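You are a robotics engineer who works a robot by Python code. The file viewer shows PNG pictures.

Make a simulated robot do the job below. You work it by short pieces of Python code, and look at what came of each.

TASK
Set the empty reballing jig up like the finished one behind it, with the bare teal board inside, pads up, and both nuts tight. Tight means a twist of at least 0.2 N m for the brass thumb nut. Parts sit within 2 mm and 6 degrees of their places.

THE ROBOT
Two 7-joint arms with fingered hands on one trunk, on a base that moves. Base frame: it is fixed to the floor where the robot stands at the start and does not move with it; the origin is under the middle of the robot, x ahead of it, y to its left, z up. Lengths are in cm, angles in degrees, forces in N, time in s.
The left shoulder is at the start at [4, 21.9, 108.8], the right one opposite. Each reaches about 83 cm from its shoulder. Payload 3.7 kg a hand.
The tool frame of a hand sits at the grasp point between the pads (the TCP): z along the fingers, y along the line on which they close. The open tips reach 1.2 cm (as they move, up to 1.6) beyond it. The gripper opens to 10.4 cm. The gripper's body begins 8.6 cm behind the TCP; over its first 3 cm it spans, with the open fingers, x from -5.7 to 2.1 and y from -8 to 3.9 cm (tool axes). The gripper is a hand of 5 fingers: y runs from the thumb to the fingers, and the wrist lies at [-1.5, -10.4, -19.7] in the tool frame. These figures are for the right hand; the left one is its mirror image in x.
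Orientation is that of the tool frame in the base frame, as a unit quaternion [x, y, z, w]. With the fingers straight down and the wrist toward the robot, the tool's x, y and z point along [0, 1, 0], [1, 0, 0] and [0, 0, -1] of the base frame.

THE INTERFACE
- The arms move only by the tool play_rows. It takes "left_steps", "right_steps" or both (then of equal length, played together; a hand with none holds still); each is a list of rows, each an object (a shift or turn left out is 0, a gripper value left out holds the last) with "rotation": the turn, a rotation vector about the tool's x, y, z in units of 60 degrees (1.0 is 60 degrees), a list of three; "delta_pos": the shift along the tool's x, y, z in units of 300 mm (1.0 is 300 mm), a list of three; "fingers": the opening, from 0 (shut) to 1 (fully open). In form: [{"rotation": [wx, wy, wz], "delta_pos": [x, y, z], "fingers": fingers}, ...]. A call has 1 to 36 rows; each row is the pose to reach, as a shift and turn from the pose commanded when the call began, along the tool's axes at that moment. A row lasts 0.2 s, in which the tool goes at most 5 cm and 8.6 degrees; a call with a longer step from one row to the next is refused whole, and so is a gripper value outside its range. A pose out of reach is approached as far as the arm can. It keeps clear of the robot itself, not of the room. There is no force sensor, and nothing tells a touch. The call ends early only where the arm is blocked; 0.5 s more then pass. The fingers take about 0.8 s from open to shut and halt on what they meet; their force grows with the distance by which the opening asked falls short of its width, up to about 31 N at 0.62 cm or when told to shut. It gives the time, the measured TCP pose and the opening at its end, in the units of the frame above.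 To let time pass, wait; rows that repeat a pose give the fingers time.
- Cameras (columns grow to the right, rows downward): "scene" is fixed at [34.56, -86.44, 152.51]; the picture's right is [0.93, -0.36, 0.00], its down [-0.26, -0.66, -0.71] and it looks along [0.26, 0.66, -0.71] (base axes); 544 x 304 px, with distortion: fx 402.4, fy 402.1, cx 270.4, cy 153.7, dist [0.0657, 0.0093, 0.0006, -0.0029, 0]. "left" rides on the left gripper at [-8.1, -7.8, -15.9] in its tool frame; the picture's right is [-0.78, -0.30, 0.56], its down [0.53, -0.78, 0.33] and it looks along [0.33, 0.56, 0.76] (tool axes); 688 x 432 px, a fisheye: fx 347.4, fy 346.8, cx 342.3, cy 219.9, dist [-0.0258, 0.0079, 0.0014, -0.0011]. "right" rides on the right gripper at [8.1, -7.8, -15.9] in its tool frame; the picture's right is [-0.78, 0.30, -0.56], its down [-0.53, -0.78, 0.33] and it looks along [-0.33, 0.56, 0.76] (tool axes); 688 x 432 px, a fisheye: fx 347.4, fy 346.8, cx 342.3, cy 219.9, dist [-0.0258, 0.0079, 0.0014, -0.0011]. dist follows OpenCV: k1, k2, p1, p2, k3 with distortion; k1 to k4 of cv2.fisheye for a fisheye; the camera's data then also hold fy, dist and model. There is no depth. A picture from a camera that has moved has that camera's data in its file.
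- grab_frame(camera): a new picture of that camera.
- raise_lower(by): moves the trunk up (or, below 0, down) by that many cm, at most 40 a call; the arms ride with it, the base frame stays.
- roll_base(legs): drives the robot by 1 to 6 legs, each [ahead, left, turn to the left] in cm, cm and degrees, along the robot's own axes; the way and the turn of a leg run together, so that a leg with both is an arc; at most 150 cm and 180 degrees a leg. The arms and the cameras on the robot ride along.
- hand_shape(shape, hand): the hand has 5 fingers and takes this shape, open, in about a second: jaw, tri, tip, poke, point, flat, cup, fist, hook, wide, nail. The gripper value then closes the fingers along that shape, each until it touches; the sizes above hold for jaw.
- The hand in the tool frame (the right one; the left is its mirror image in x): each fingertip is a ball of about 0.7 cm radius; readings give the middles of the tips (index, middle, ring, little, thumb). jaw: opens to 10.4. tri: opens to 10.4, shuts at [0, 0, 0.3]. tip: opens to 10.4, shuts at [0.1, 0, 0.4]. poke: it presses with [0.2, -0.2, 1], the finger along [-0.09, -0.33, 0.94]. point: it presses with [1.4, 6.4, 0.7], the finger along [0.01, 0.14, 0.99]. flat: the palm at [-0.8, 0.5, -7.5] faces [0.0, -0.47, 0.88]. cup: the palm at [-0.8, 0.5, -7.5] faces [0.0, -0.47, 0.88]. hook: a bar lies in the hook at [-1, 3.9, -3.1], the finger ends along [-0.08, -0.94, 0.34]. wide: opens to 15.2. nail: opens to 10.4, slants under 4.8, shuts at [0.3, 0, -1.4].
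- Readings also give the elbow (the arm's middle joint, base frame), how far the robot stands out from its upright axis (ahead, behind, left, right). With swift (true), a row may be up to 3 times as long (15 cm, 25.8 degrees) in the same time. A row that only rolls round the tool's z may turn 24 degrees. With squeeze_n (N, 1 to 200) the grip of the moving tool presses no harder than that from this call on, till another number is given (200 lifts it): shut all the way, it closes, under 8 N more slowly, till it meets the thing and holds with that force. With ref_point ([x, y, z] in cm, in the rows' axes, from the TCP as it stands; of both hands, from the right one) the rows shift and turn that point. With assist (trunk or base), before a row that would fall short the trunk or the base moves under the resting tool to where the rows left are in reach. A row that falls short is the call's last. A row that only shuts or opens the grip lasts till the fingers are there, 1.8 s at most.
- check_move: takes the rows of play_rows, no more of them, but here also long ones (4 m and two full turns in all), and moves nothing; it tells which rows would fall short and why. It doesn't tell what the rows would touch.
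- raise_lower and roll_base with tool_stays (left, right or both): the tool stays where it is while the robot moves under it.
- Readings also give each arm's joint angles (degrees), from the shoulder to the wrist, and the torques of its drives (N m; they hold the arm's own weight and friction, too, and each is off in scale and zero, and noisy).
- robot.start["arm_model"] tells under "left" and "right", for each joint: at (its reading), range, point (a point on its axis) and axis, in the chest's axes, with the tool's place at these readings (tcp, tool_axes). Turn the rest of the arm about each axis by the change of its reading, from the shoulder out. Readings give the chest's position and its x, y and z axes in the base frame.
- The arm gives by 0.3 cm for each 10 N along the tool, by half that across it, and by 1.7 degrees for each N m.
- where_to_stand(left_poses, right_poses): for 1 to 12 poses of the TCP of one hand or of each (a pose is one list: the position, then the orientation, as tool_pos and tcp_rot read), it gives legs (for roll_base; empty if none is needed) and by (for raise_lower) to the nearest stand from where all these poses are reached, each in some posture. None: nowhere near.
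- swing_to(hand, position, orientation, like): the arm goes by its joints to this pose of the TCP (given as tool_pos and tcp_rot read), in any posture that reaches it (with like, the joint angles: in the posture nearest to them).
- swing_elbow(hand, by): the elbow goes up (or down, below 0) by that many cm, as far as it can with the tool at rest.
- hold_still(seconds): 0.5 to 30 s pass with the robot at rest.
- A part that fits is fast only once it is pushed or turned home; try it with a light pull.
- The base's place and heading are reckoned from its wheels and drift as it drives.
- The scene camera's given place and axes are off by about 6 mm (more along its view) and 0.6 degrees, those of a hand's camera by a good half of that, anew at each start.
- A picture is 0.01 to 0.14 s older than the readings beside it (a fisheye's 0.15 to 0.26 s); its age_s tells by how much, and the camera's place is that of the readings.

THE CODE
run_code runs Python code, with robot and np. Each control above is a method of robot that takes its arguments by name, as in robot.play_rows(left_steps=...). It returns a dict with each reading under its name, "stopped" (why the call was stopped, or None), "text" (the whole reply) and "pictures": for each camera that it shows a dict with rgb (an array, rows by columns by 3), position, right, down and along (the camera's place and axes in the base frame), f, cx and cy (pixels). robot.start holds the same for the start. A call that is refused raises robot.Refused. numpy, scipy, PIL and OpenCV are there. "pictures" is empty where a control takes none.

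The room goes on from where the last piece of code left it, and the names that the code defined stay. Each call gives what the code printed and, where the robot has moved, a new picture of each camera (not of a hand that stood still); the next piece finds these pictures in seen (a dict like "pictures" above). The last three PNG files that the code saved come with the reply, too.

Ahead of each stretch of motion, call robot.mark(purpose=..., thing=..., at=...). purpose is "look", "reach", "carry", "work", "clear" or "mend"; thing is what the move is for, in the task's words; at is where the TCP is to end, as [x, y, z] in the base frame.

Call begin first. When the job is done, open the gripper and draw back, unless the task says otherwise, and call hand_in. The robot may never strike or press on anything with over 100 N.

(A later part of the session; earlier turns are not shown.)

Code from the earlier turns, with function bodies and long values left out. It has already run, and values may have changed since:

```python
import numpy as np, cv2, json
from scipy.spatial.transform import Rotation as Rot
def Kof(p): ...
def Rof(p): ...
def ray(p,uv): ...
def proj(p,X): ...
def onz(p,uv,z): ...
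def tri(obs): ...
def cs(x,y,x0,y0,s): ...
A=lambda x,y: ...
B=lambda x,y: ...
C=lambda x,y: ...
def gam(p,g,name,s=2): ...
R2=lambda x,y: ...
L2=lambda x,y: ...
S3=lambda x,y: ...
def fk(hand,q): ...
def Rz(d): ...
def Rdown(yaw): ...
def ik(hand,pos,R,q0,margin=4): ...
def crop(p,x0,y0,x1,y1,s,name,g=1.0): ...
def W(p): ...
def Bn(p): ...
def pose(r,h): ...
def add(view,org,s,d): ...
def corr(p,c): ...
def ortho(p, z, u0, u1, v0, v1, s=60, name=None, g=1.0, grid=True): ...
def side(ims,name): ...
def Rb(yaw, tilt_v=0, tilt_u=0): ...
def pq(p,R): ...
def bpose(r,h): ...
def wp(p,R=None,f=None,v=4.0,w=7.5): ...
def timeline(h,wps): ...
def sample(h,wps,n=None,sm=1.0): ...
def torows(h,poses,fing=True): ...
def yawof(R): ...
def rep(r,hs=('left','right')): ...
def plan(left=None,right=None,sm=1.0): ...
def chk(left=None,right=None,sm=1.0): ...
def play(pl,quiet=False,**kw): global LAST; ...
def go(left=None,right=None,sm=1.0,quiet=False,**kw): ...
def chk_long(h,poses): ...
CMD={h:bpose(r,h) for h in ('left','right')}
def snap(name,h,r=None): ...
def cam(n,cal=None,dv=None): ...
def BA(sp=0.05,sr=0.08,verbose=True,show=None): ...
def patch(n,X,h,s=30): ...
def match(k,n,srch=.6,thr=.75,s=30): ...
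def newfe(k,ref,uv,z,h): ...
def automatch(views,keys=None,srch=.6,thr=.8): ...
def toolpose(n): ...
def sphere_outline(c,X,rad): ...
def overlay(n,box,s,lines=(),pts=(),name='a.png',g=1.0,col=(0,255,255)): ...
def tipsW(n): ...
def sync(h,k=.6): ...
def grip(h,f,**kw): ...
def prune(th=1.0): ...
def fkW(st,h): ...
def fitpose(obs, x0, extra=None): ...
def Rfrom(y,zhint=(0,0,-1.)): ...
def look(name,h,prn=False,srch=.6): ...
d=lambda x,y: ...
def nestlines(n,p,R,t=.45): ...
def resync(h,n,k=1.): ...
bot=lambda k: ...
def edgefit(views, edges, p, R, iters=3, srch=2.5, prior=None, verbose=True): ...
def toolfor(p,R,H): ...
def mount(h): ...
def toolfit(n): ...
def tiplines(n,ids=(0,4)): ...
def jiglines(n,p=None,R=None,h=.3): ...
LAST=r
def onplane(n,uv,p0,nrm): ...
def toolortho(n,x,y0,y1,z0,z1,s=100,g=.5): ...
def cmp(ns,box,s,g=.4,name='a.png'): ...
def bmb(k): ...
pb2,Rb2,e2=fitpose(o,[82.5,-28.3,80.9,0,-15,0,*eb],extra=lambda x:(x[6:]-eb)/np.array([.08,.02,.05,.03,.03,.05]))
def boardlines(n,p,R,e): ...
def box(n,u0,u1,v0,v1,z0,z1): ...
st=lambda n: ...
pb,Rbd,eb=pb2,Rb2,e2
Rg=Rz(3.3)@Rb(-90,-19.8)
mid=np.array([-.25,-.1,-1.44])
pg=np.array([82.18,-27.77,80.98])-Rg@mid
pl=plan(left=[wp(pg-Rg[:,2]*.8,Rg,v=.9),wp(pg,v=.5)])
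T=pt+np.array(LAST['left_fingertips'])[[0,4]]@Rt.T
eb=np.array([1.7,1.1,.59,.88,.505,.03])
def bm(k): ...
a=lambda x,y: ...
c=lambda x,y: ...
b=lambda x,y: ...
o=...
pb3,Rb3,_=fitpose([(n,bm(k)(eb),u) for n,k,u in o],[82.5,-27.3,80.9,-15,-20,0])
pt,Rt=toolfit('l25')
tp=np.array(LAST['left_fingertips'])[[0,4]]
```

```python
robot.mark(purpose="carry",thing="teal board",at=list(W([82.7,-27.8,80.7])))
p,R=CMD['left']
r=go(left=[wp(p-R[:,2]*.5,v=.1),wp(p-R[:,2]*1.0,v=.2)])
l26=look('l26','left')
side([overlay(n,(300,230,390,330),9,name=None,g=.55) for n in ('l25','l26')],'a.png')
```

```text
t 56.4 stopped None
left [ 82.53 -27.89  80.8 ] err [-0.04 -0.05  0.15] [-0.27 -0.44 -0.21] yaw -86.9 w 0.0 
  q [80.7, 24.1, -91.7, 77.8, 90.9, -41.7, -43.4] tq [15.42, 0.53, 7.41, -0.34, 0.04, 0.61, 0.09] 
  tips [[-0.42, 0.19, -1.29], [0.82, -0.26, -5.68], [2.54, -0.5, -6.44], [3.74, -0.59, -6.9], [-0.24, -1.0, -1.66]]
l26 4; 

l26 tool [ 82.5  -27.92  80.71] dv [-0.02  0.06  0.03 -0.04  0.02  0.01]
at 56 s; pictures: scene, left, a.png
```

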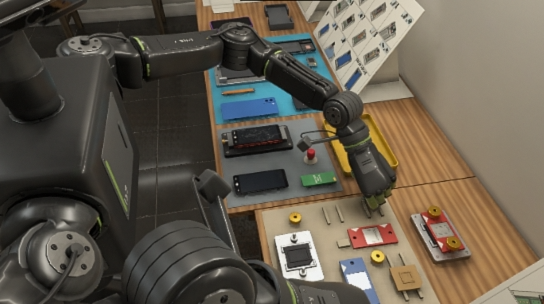

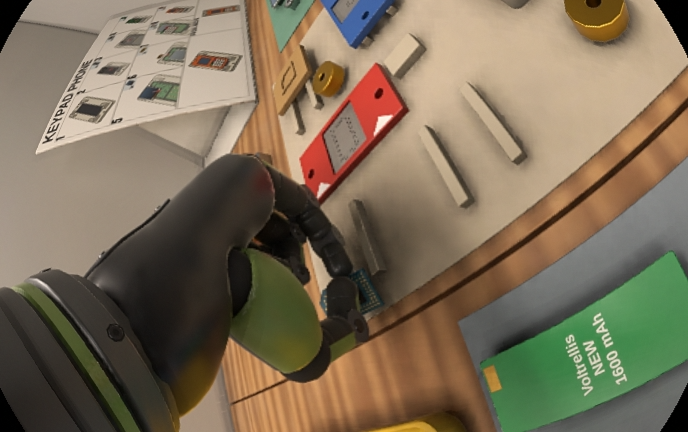

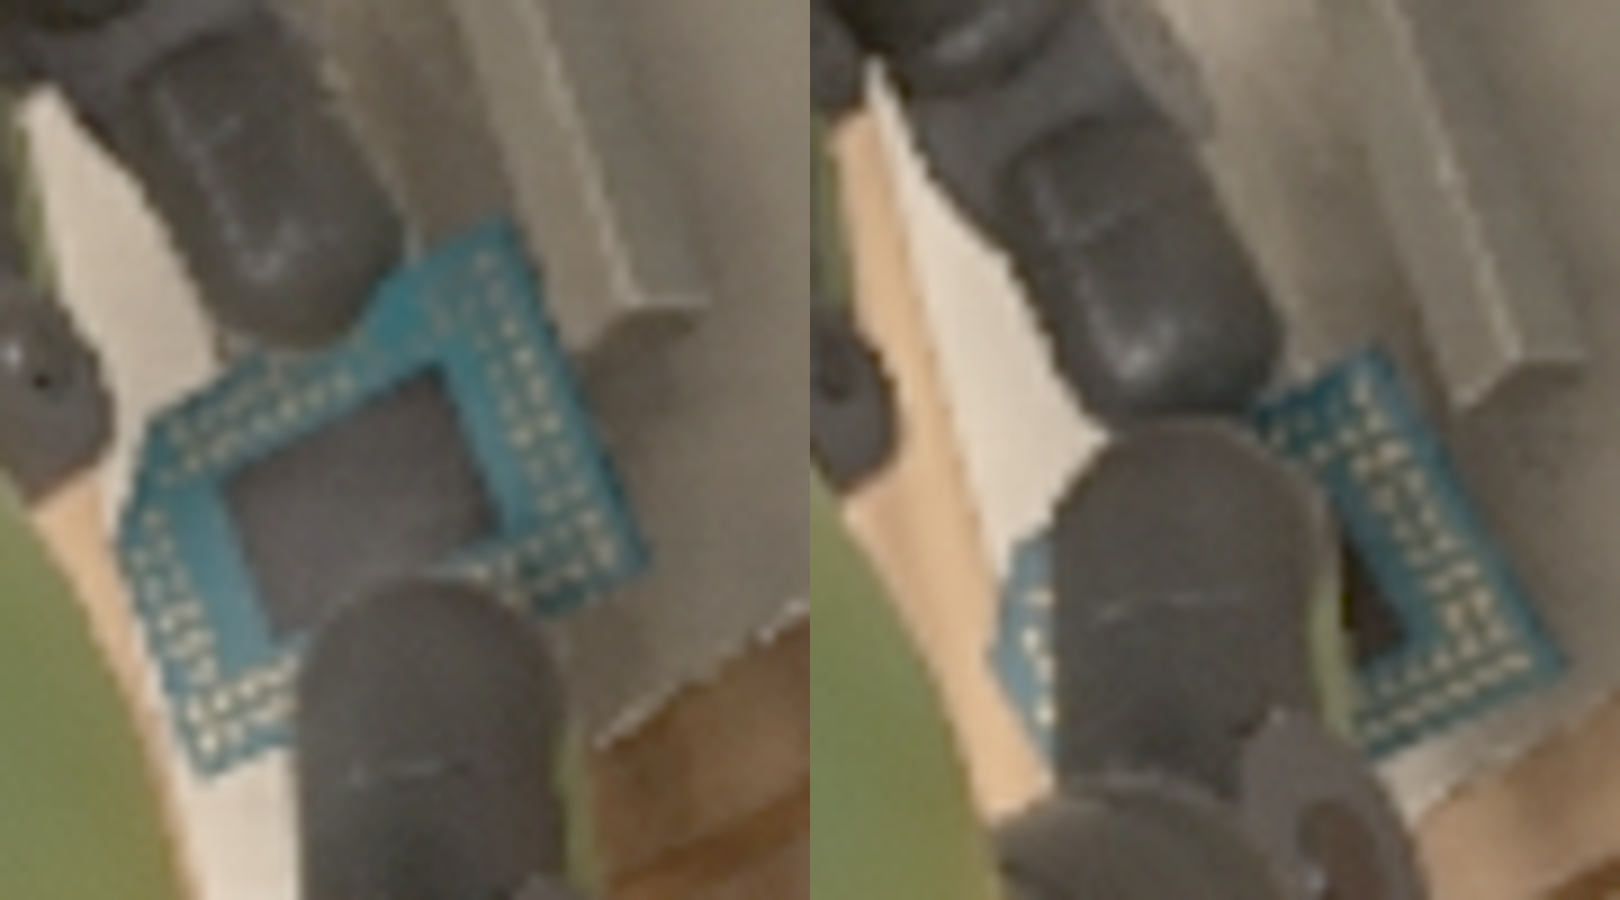

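```python
robot.mark(purpose="mend",thing="teal board",at=list(W([82.6,-26.8,81.5])))
resync('left','l26',.6)
p,R=CMD['left']
Rg=Rb(-88,-6)
wps=[wp(p+[0,.3,.7],f=.2,v=.7),wp([82.7,-26.7,81.4],Rg,.34,v=1,w=5)]
chk(left=wps)
r=go(left=wps)
l27=look('l27','left'); r27=look('r27','right'); s27=look('s27','scene')
overlay('l27',(290,215,420,355),8,name='a.png',g=.6)
side([overlay('r27',(75,15,135,75),14,name=None,g=.5),overlay('s27',(345,170,405,230),14,name=None,g=.5)],'c.png')
```

```text
5 rows: every row is in reach
left fingertips at the last pose, as now bent (base frame): [[75.7, -41.6, 82.7], [76.6, -41.2, 87.2], [78.3, -41.2, 88.0], [79.4, -41.3, 88.7], [76.1, -40.3, 83.0]]
t 57.8 stopped None
left [ 82.8  -26.61  81.3 ] err [ 0.1   0.09 -0.1 ] [ 0.08  0.01 -0.01] yaw -88.0 w 3.49 
  q [79.8, 18.9, -85.4, 61.4, 107.0, -58.0, -56.1] tq [16.84, 0.09, 7.46, 0.16, 0.52, 0.5, 0.06] 
  tips [[-0.23, 2.46, -1.36], [0.72, -0.36, -4.79], [2.53, -0.7, -5.53], [3.6, -0.81, -6.21], [-0.01, -2.66, -1.58]]
l27 6; 
drop l27 redh2 1.3; drop l27 blueh1 1.0; 
l27 tool [ 82.7  -26.57  81.48] dv [ 0.05  0.05 -0.04  0.08 -0.05  0.05]
r27 19; 

r27 tool [ 57.55 -64.57 108.53] dv [-0.01 -0.03  0.02 -0.03 -0.    0.06]
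s27 12;
at 58 s; pictures: scene, left, a.png, c.png
```

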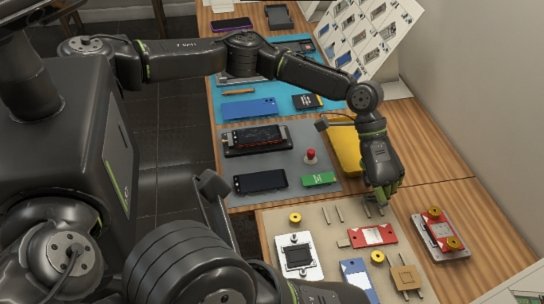

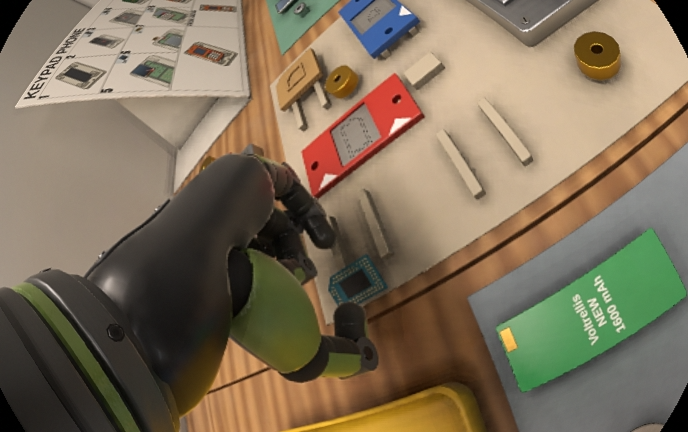

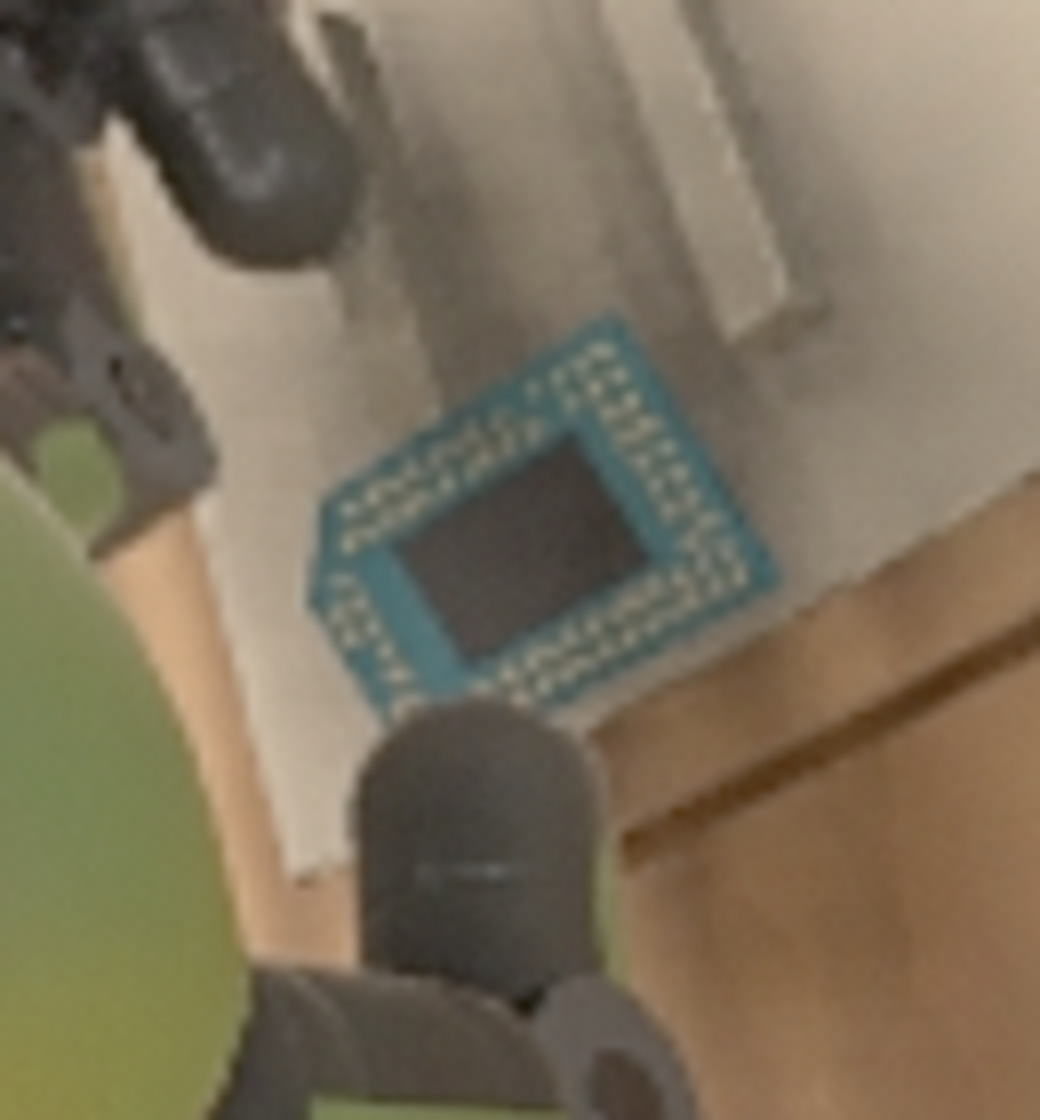

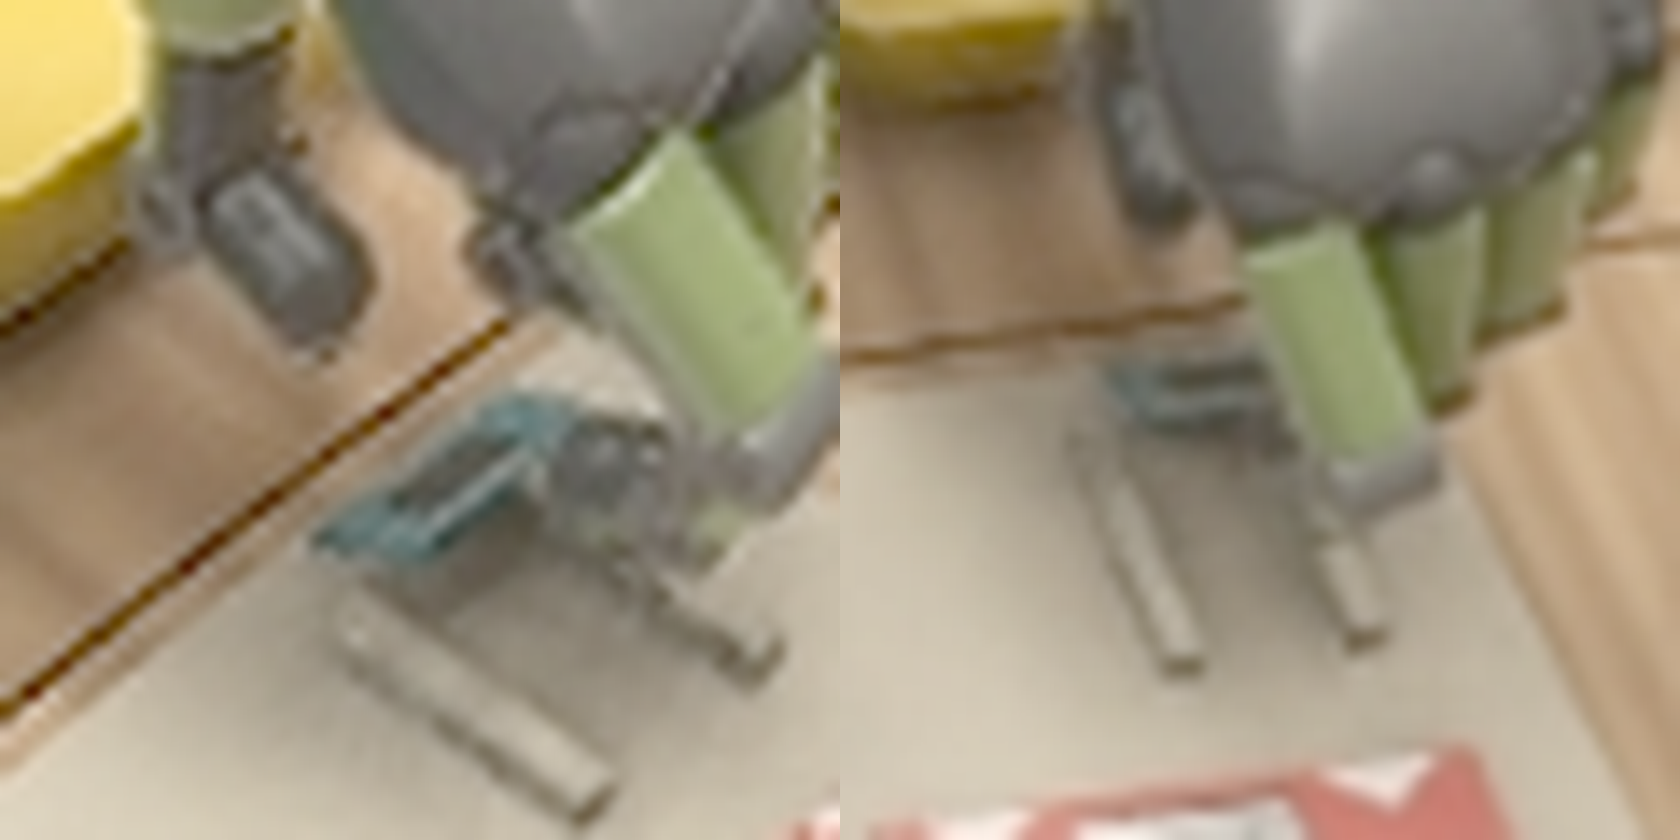

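```python
a=lambda x,y:cs(x,y,290,215,8); b=lambda x,y:cs(x,y,75,15,14); c=lambda x,y:cs(x-840,y,345,170,14)
o=[('l27','NR',a(614,308)),('l27','NL',a(782,588)),('l27','C2',a(325,497)),('l27','C1',a(307,602)),('l27','cFR',a(392,542)),('l27','cNR',a(576,430)),('l27','cNL',a(654,560)),('l27','cFL',a(468,670)),
('r27','NL',b(308,545)),('r27','NR',b(410,562)),('r27','FL',b(512,392)),('s27','NL',c(1108,368)),('s27','NR',c(1145,420))]
pb,Rbd,_=fitpose([(n,bm(k)(eb),u) for n,k,u in o],[82.5,-27.,80.6,-25,0,0])
for k in ('FL','C1','C2','NR','NL'): print(k,pb+Rbd@bm(k)(eb))
print(Rot.from_matrix(Rbd).as_euler('xyz',degrees=True))
ortho(cam('l27'),80.1,78.5,87,-33,-23,100,name='a.png',g=.7)
ortho(cam('r6'),80.1,78.5,87,-33,-23,100,name='b.png',g=.7)
```

```text
pose [ 82.95 -26.55  80.58 -27.16  -1.98  -0.69] res 1.07 0.51
FL [ 84.67 -25.57  80.14]
C1 [ 84.64 -27.01  80.87]
C2 [ 84.04 -27.53  81.12]
NR [ 81.23 -27.52  81.02]
NL [ 81.27 -25.56  80.01]
[-27.16  -2.06  -0.2 ]
at 58 s; pictures: a.png, b.png
```

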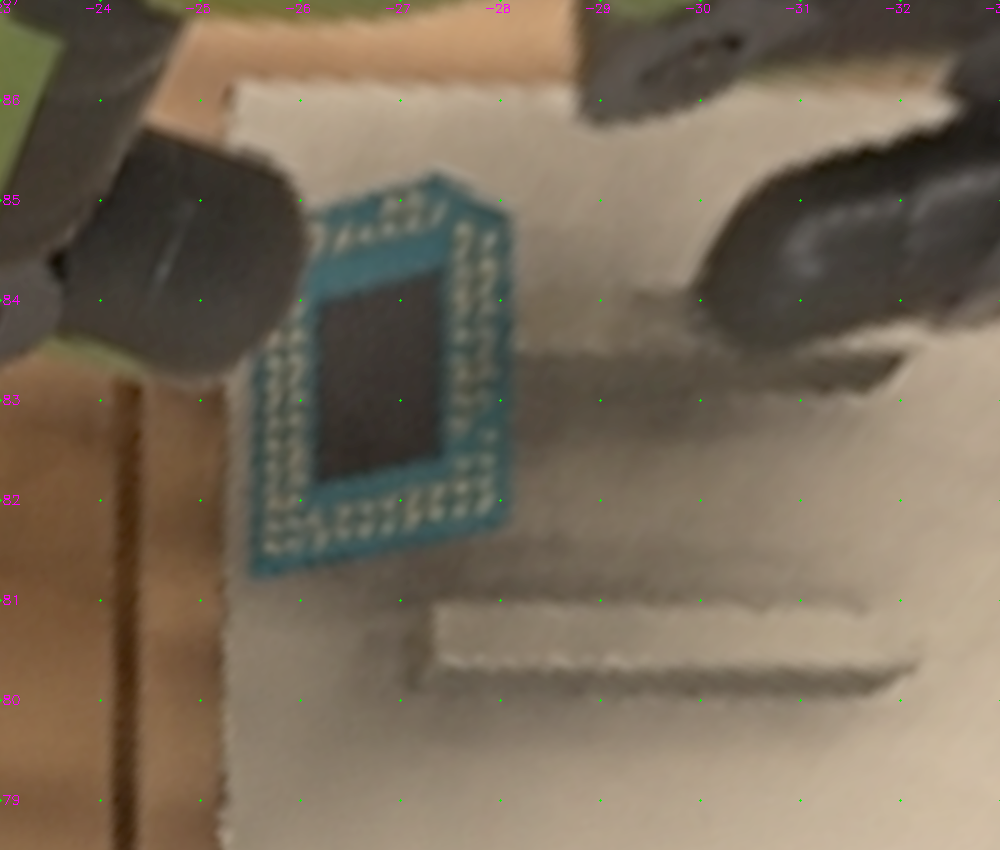

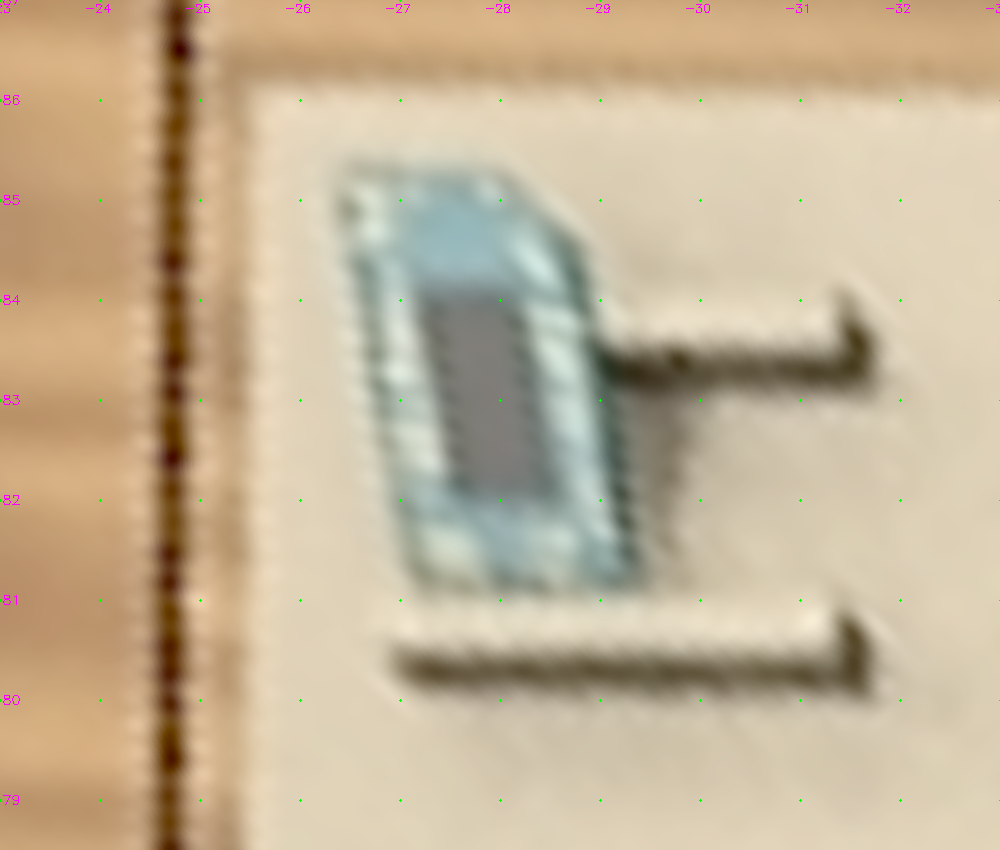

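```python
resync('left','l27',.6)
Rg=Rb(-.3); mid=np.array([-.15,-.1,-1.45])
pg=np.array([82.95,-26.25,82.6])-Rg@mid
robot.mark(purpose="mend",thing="teal board",at=list(W(pg)))
p,R=CMD['left']
wps=[wp(p+[0,.1,.7],Rb(-75,-4),f=.38,w=8),wp(pg+[0,0,.7],Rb(-12),.425,w=8),wp(pg,Rg,w=6)]
chk(left=wps)
r=go(left=wps)
l28=look('l28','left'); r28=look('r28','right')
pt,Rt=toolfit('l28'); T=pt+np.array(LAST['left_fingertips'])[[0,4]]@Rt.T; print(T)
overlay('l28',(280,200,430,380),6,boardlines('l28',pb,Rbd,eb)+tiplines('l28'),name='a.png',g=.6)
overlay('r28',(65,5,145,85),12,name='b.png',g=.5)
```

```text
13 rows: every row is in reach
left fingertips at the last pose, as now bent (base frame): [[79.2, -41.7, 82.4], [76.6, -40.1, 85.8], [76.6, -38.4, 86.6], [76.7, -37.3, 87.3], [74.3, -40.6, 82.6]]
t 60.7 stopped None
left [ 83.21 -26.14  81.27] err [ 0.16 -0.04  0.12] [-0.25  0.06  0.03] yaw -0.3 w 4.17 
  q [89.4, 16.9, -103.5, 83.7, 53.4, -64.6, 79.5] tq [15.33, 0.17, 7.03, -1.2, -0.75, 0.25, 0.1] 
  tips [[-0.14, 2.88, -1.2], [0.72, -0.36, -4.79], [2.53, -0.7, -5.53], [3.6, -0.81, -6.21], [-0.24, -2.9, -1.41]]
l28 10; 

l28 tool [ 83.17 -26.18  81.21] dv [-0.03  0.02  0.08  0.08  0.08  0.1 ]
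r28 19; 

r28 tool [ 57.54 -64.59 108.53] dv [ 0.   -0.01  0.02 -0.05  0.    0.04]
[[ 86.05 -26.33  82.41]
 [ 80.27 -26.39  82.62]]
at 61 s; pictures: scene, left, a.png, b.png
```

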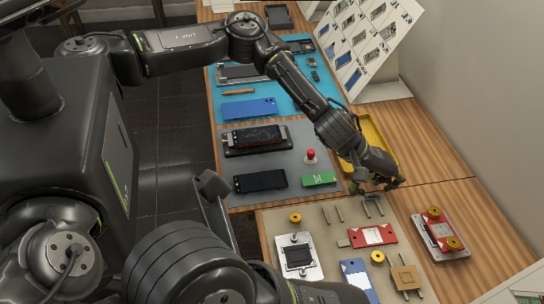

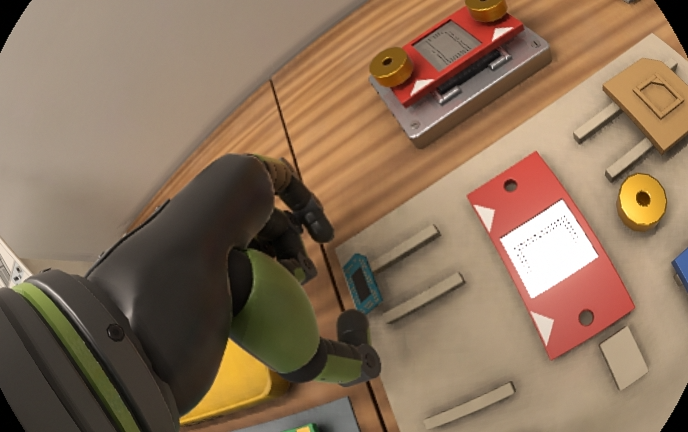

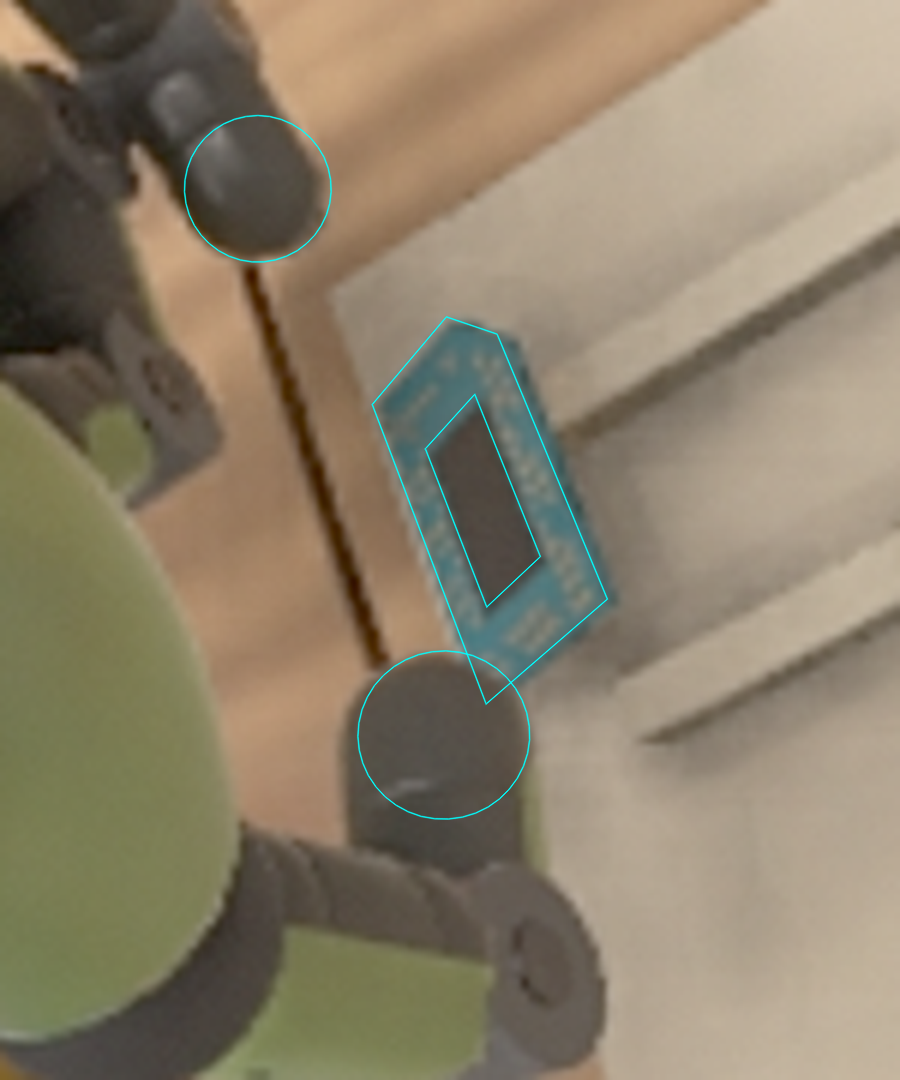

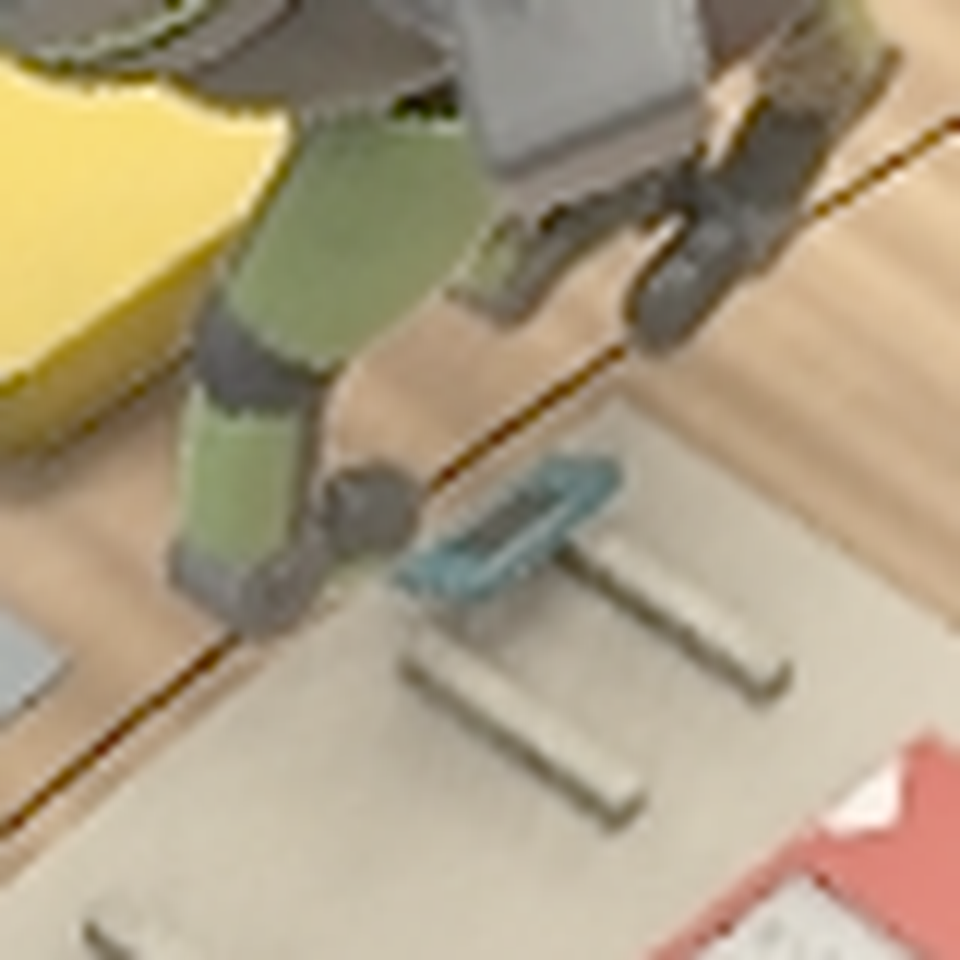

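```python
resync('left','l28',1.)
Rg=Rb(-.3,-1.3); mid=np.array([-.22,-.05,-1.38])
pg=np.array([82.95,-26.25,80.72])-Rg@mid; print(pg)
robot.mark(purpose="mend",thing="teal board",at=list(W(pg)))
r=go(left=[wp(pg+[0,0,.7],Rg,v=.9),wp(pg,v=.35)])
l29=look('l29','left')
pt,Rt=toolfit('l29'); T=pt+np.array(LAST['left_fingertips'])[[0,4]]@Rt.T; print(T,(T-pb)@Rbd)
overlay('l29',(280,200,430,380),6,boardlines('l29',pb,Rbd,eb)+tiplines('l29'),name='a.png',g=.6)
crop(l28,350,0,570,160,6,'b.png',.8)
```

```text
[ 83.03 -26.03  79.34]
t 62.2 stopped None
left [ 82.82 -26.01  79.53] err [-0.21  0.02  0.19] [-0.06  0.16  0.35] yaw 0.1 w 4.37 
  q [87.5, 16.6, -104.4, 84.0, 49.9, -64.3, 82.1] tq [12.97, 1.28, 5.52, -0.73, -0.3, -0.18, 0.01] 
  tips [[-0.05, 2.91, -1.4], [0.72, -0.36, -4.79], [2.53, -0.7, -5.53], [3.6, -0.81, -6.21], [-0.1, -2.94, -1.49]]
l29 8; 

l29 tool [ 82.98 -26.11  79.55] dv [-0.08 -0.13  0.1   0.02 -0.04 -0.07]
[[ 85.87 -26.15  81.01]
 [ 80.02 -26.21  80.98]] [[ 2.93  0.21  0.48]
 [-2.92  0.05  0.6 ]]
at 62 s; pictures: scene, left, a.png, b.png
```

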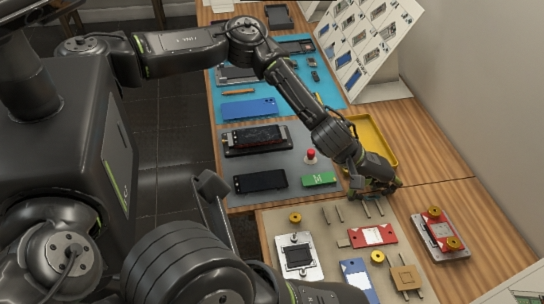

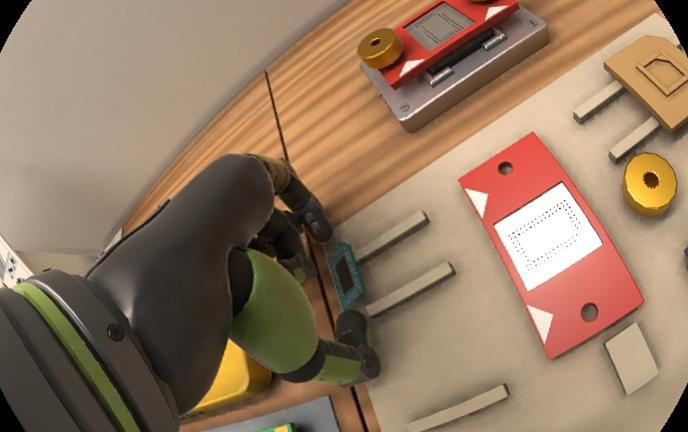

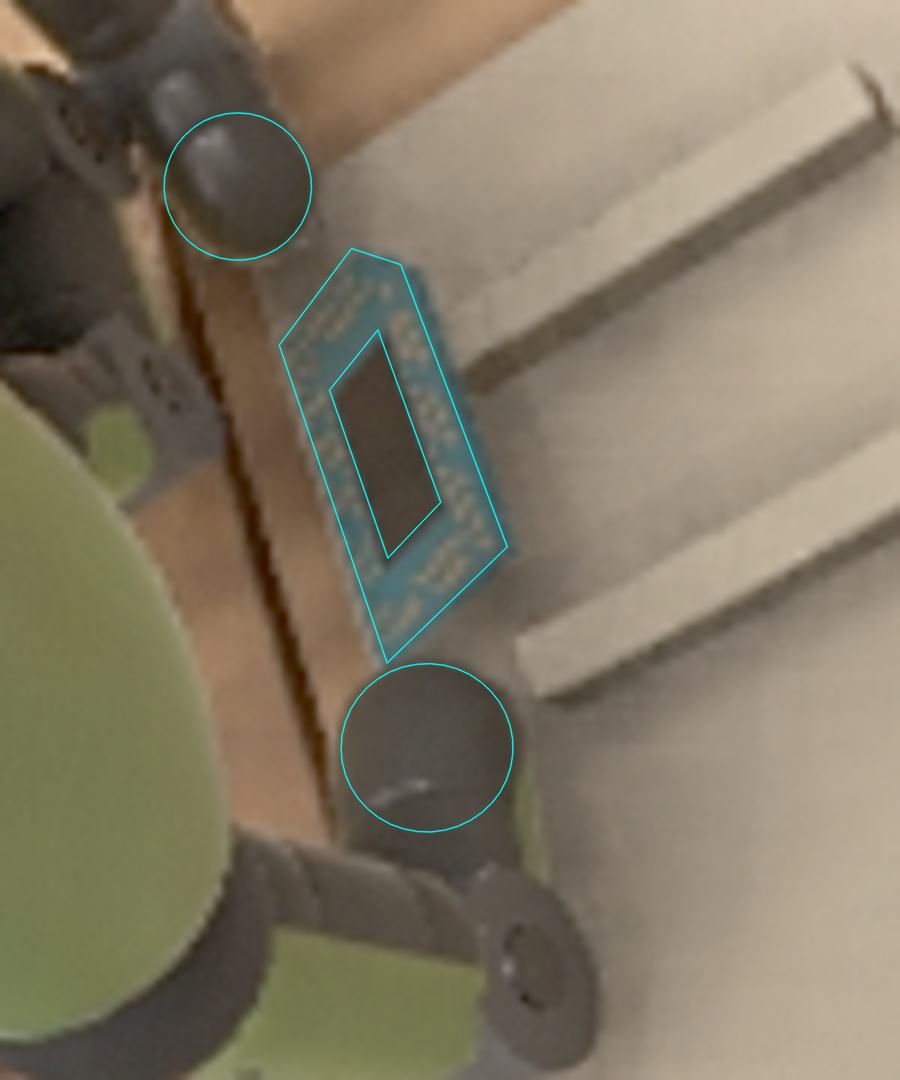

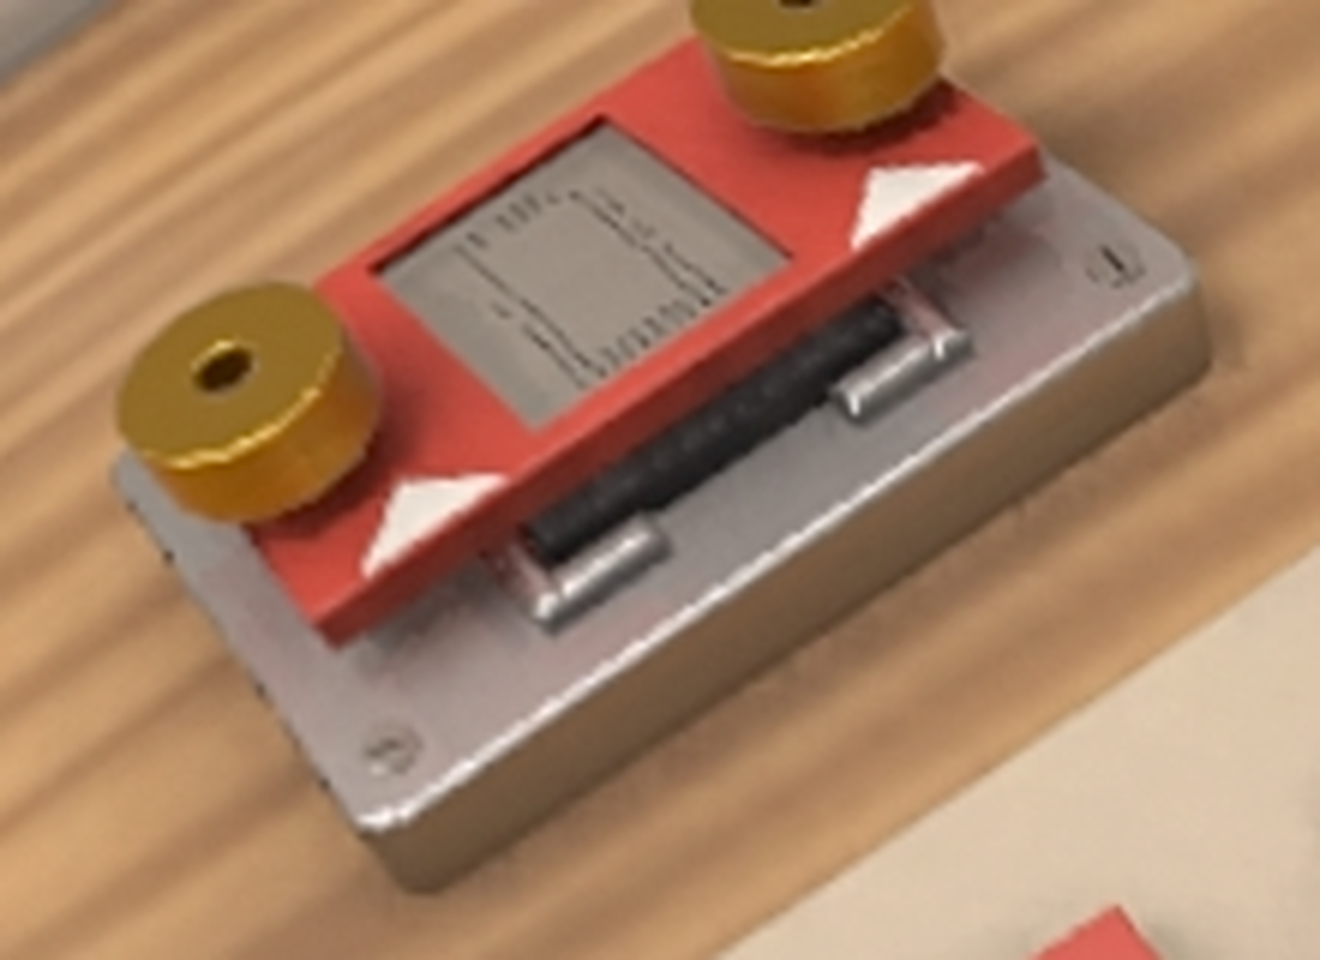

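```python
p,R=CMD['left']; p=p+[0,0,.05]
r=play({'left':[(p,R,0.)]*5},squeeze_n=5)
l30=look('l30','left'); r30=look('r30','right')
pt,Rt=toolfit('l30'); T=pt+np.array(LAST['left_fingertips'])[[0,4]]@Rt.T; print(T,(T-pb)@Rbd)
overlay('l30',(295,215,405,345),8,boardlines('l30',pb,Rbd,eb)+tiplines('l30'),name='a.png',g=.55)
overlay('r30',(70,15,135,80),14,name='b.png',g=.5)
```

```text
t 63.7 stopped None
left [ 82.75 -26.03  79.59] err [-0.28 -0.    0.2 ] [-0.06  0.16  0.35] yaw 0.1 w 2.9 
  q [87.5, 16.6, -104.4, 84.0, 49.8, -64.4, 82.1] tq [14.25, 0.94, 6.09, -0.65, -0.76, 0.36, 0.11] 
  tips [[-0.26, 2.11, -1.38], [0.81, -0.44, -5.36], [2.46, -0.64, -6.11], [3.53, -0.74, -6.55], [-0.17, -2.27, -1.44]]
l30 8; 

l30 tool [ 82.84 -26.1   79.48] dv [ 0.03 -0.1   0.11  0.04 -0.01  0.01]
r30 19; 

r30 tool [ 57.45 -64.55 108.59] dv [-0.03 -0.03  0.06 -0.03  0.    0.06]
[[ 84.92 -26.36  80.9 ]
 [ 80.54 -26.27  80.87]] [[ 1.98  0.06  0.31]
 [-2.4   0.06  0.46]]
at 64 s; pictures: scene, left, a.png, b.png
```

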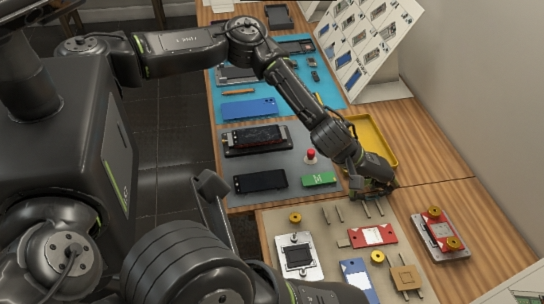

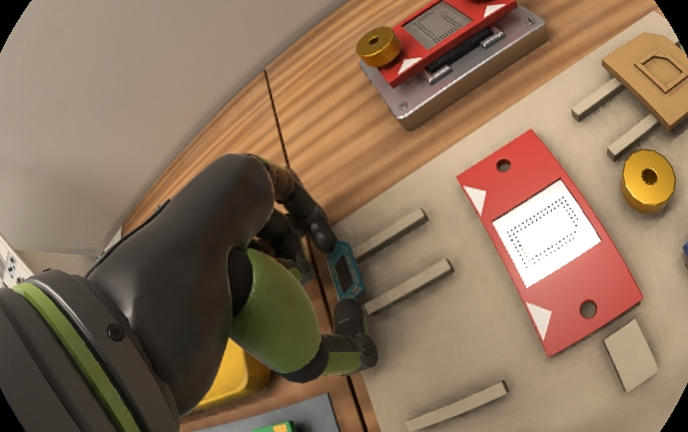

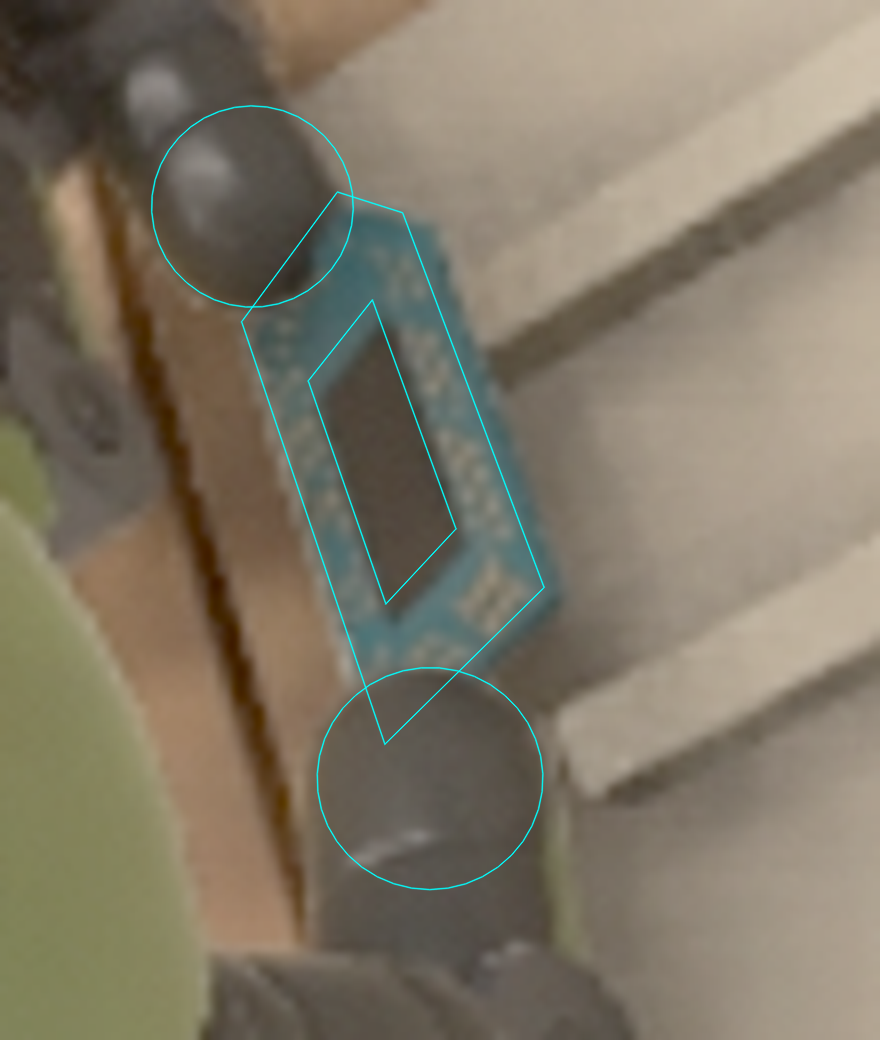

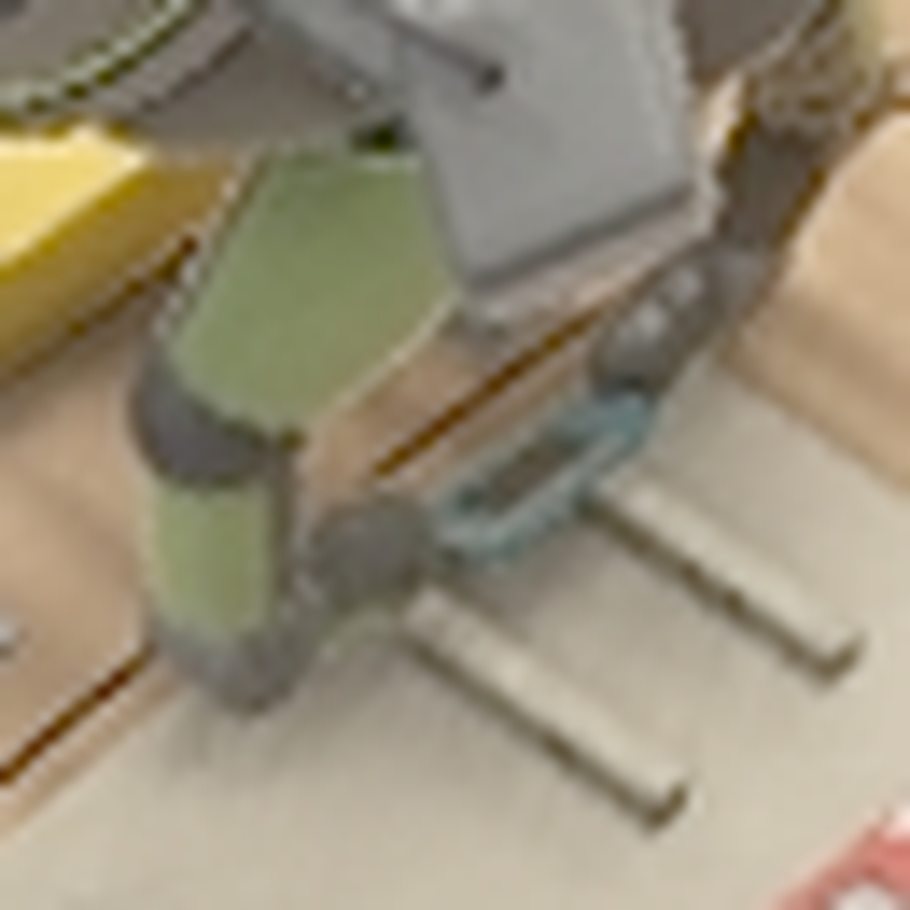

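```python
p,R=CMD['left']
robot.mark(purpose="mend",thing="teal board",at=list(W(p+[0,.8,0])))
pl=plan(left=[wp(p+[0,.8,-.03],v=.16)]); pl['left']+=[pl['left'][-1]]*4
r=play(pl)
l31=look('l31','left'); r31=look('r31','right')
pt,Rt=toolfit('l31'); T=pt+np.array(LAST['left_fingertips'])[[0,4]]@Rt.T; print(T)
overlay('l31',(295,215,405,345),8,tiplines('l31'),name='a.png',g=.55)
overlay('r31',(70,10,135,75),14,name='b.png',g=.5)
```

```text
t 66.0 stopped None
left [ 82.95 -25.35  79.47] err [-0.08 -0.12  0.11] [0.03 0.08 0.19] yaw -0.1 w 2.87 
  q [87.4, 17.8, -104.3, 84.8, 49.4, -64.0, 81.9] tq [14.0, 0.95, 6.05, -0.69, -0.38, -0.15, 0.04] 
  tips [[-0.31, 2.05, -1.38], [0.75, -0.33, -5.72], [2.5, -0.55, -6.4], [3.65, -0.57, -6.83], [-0.17, -2.27, -1.44]]
l31 7; 

l31 tool [ 82.92 -25.44  79.48] dv [ 0.02  0.04  0.12 -0.01 -0.01  0.02]
r31 19; 

r31 tool [ 57.49 -64.57 108.59] dv [-0.03 -0.02  0.04 -0.01  0.    0.04]
[[ 84.94 -25.75  80.91]
 [ 80.62 -25.61  80.88]]
at 66 s; pictures: scene, left, a.png, b.png
```

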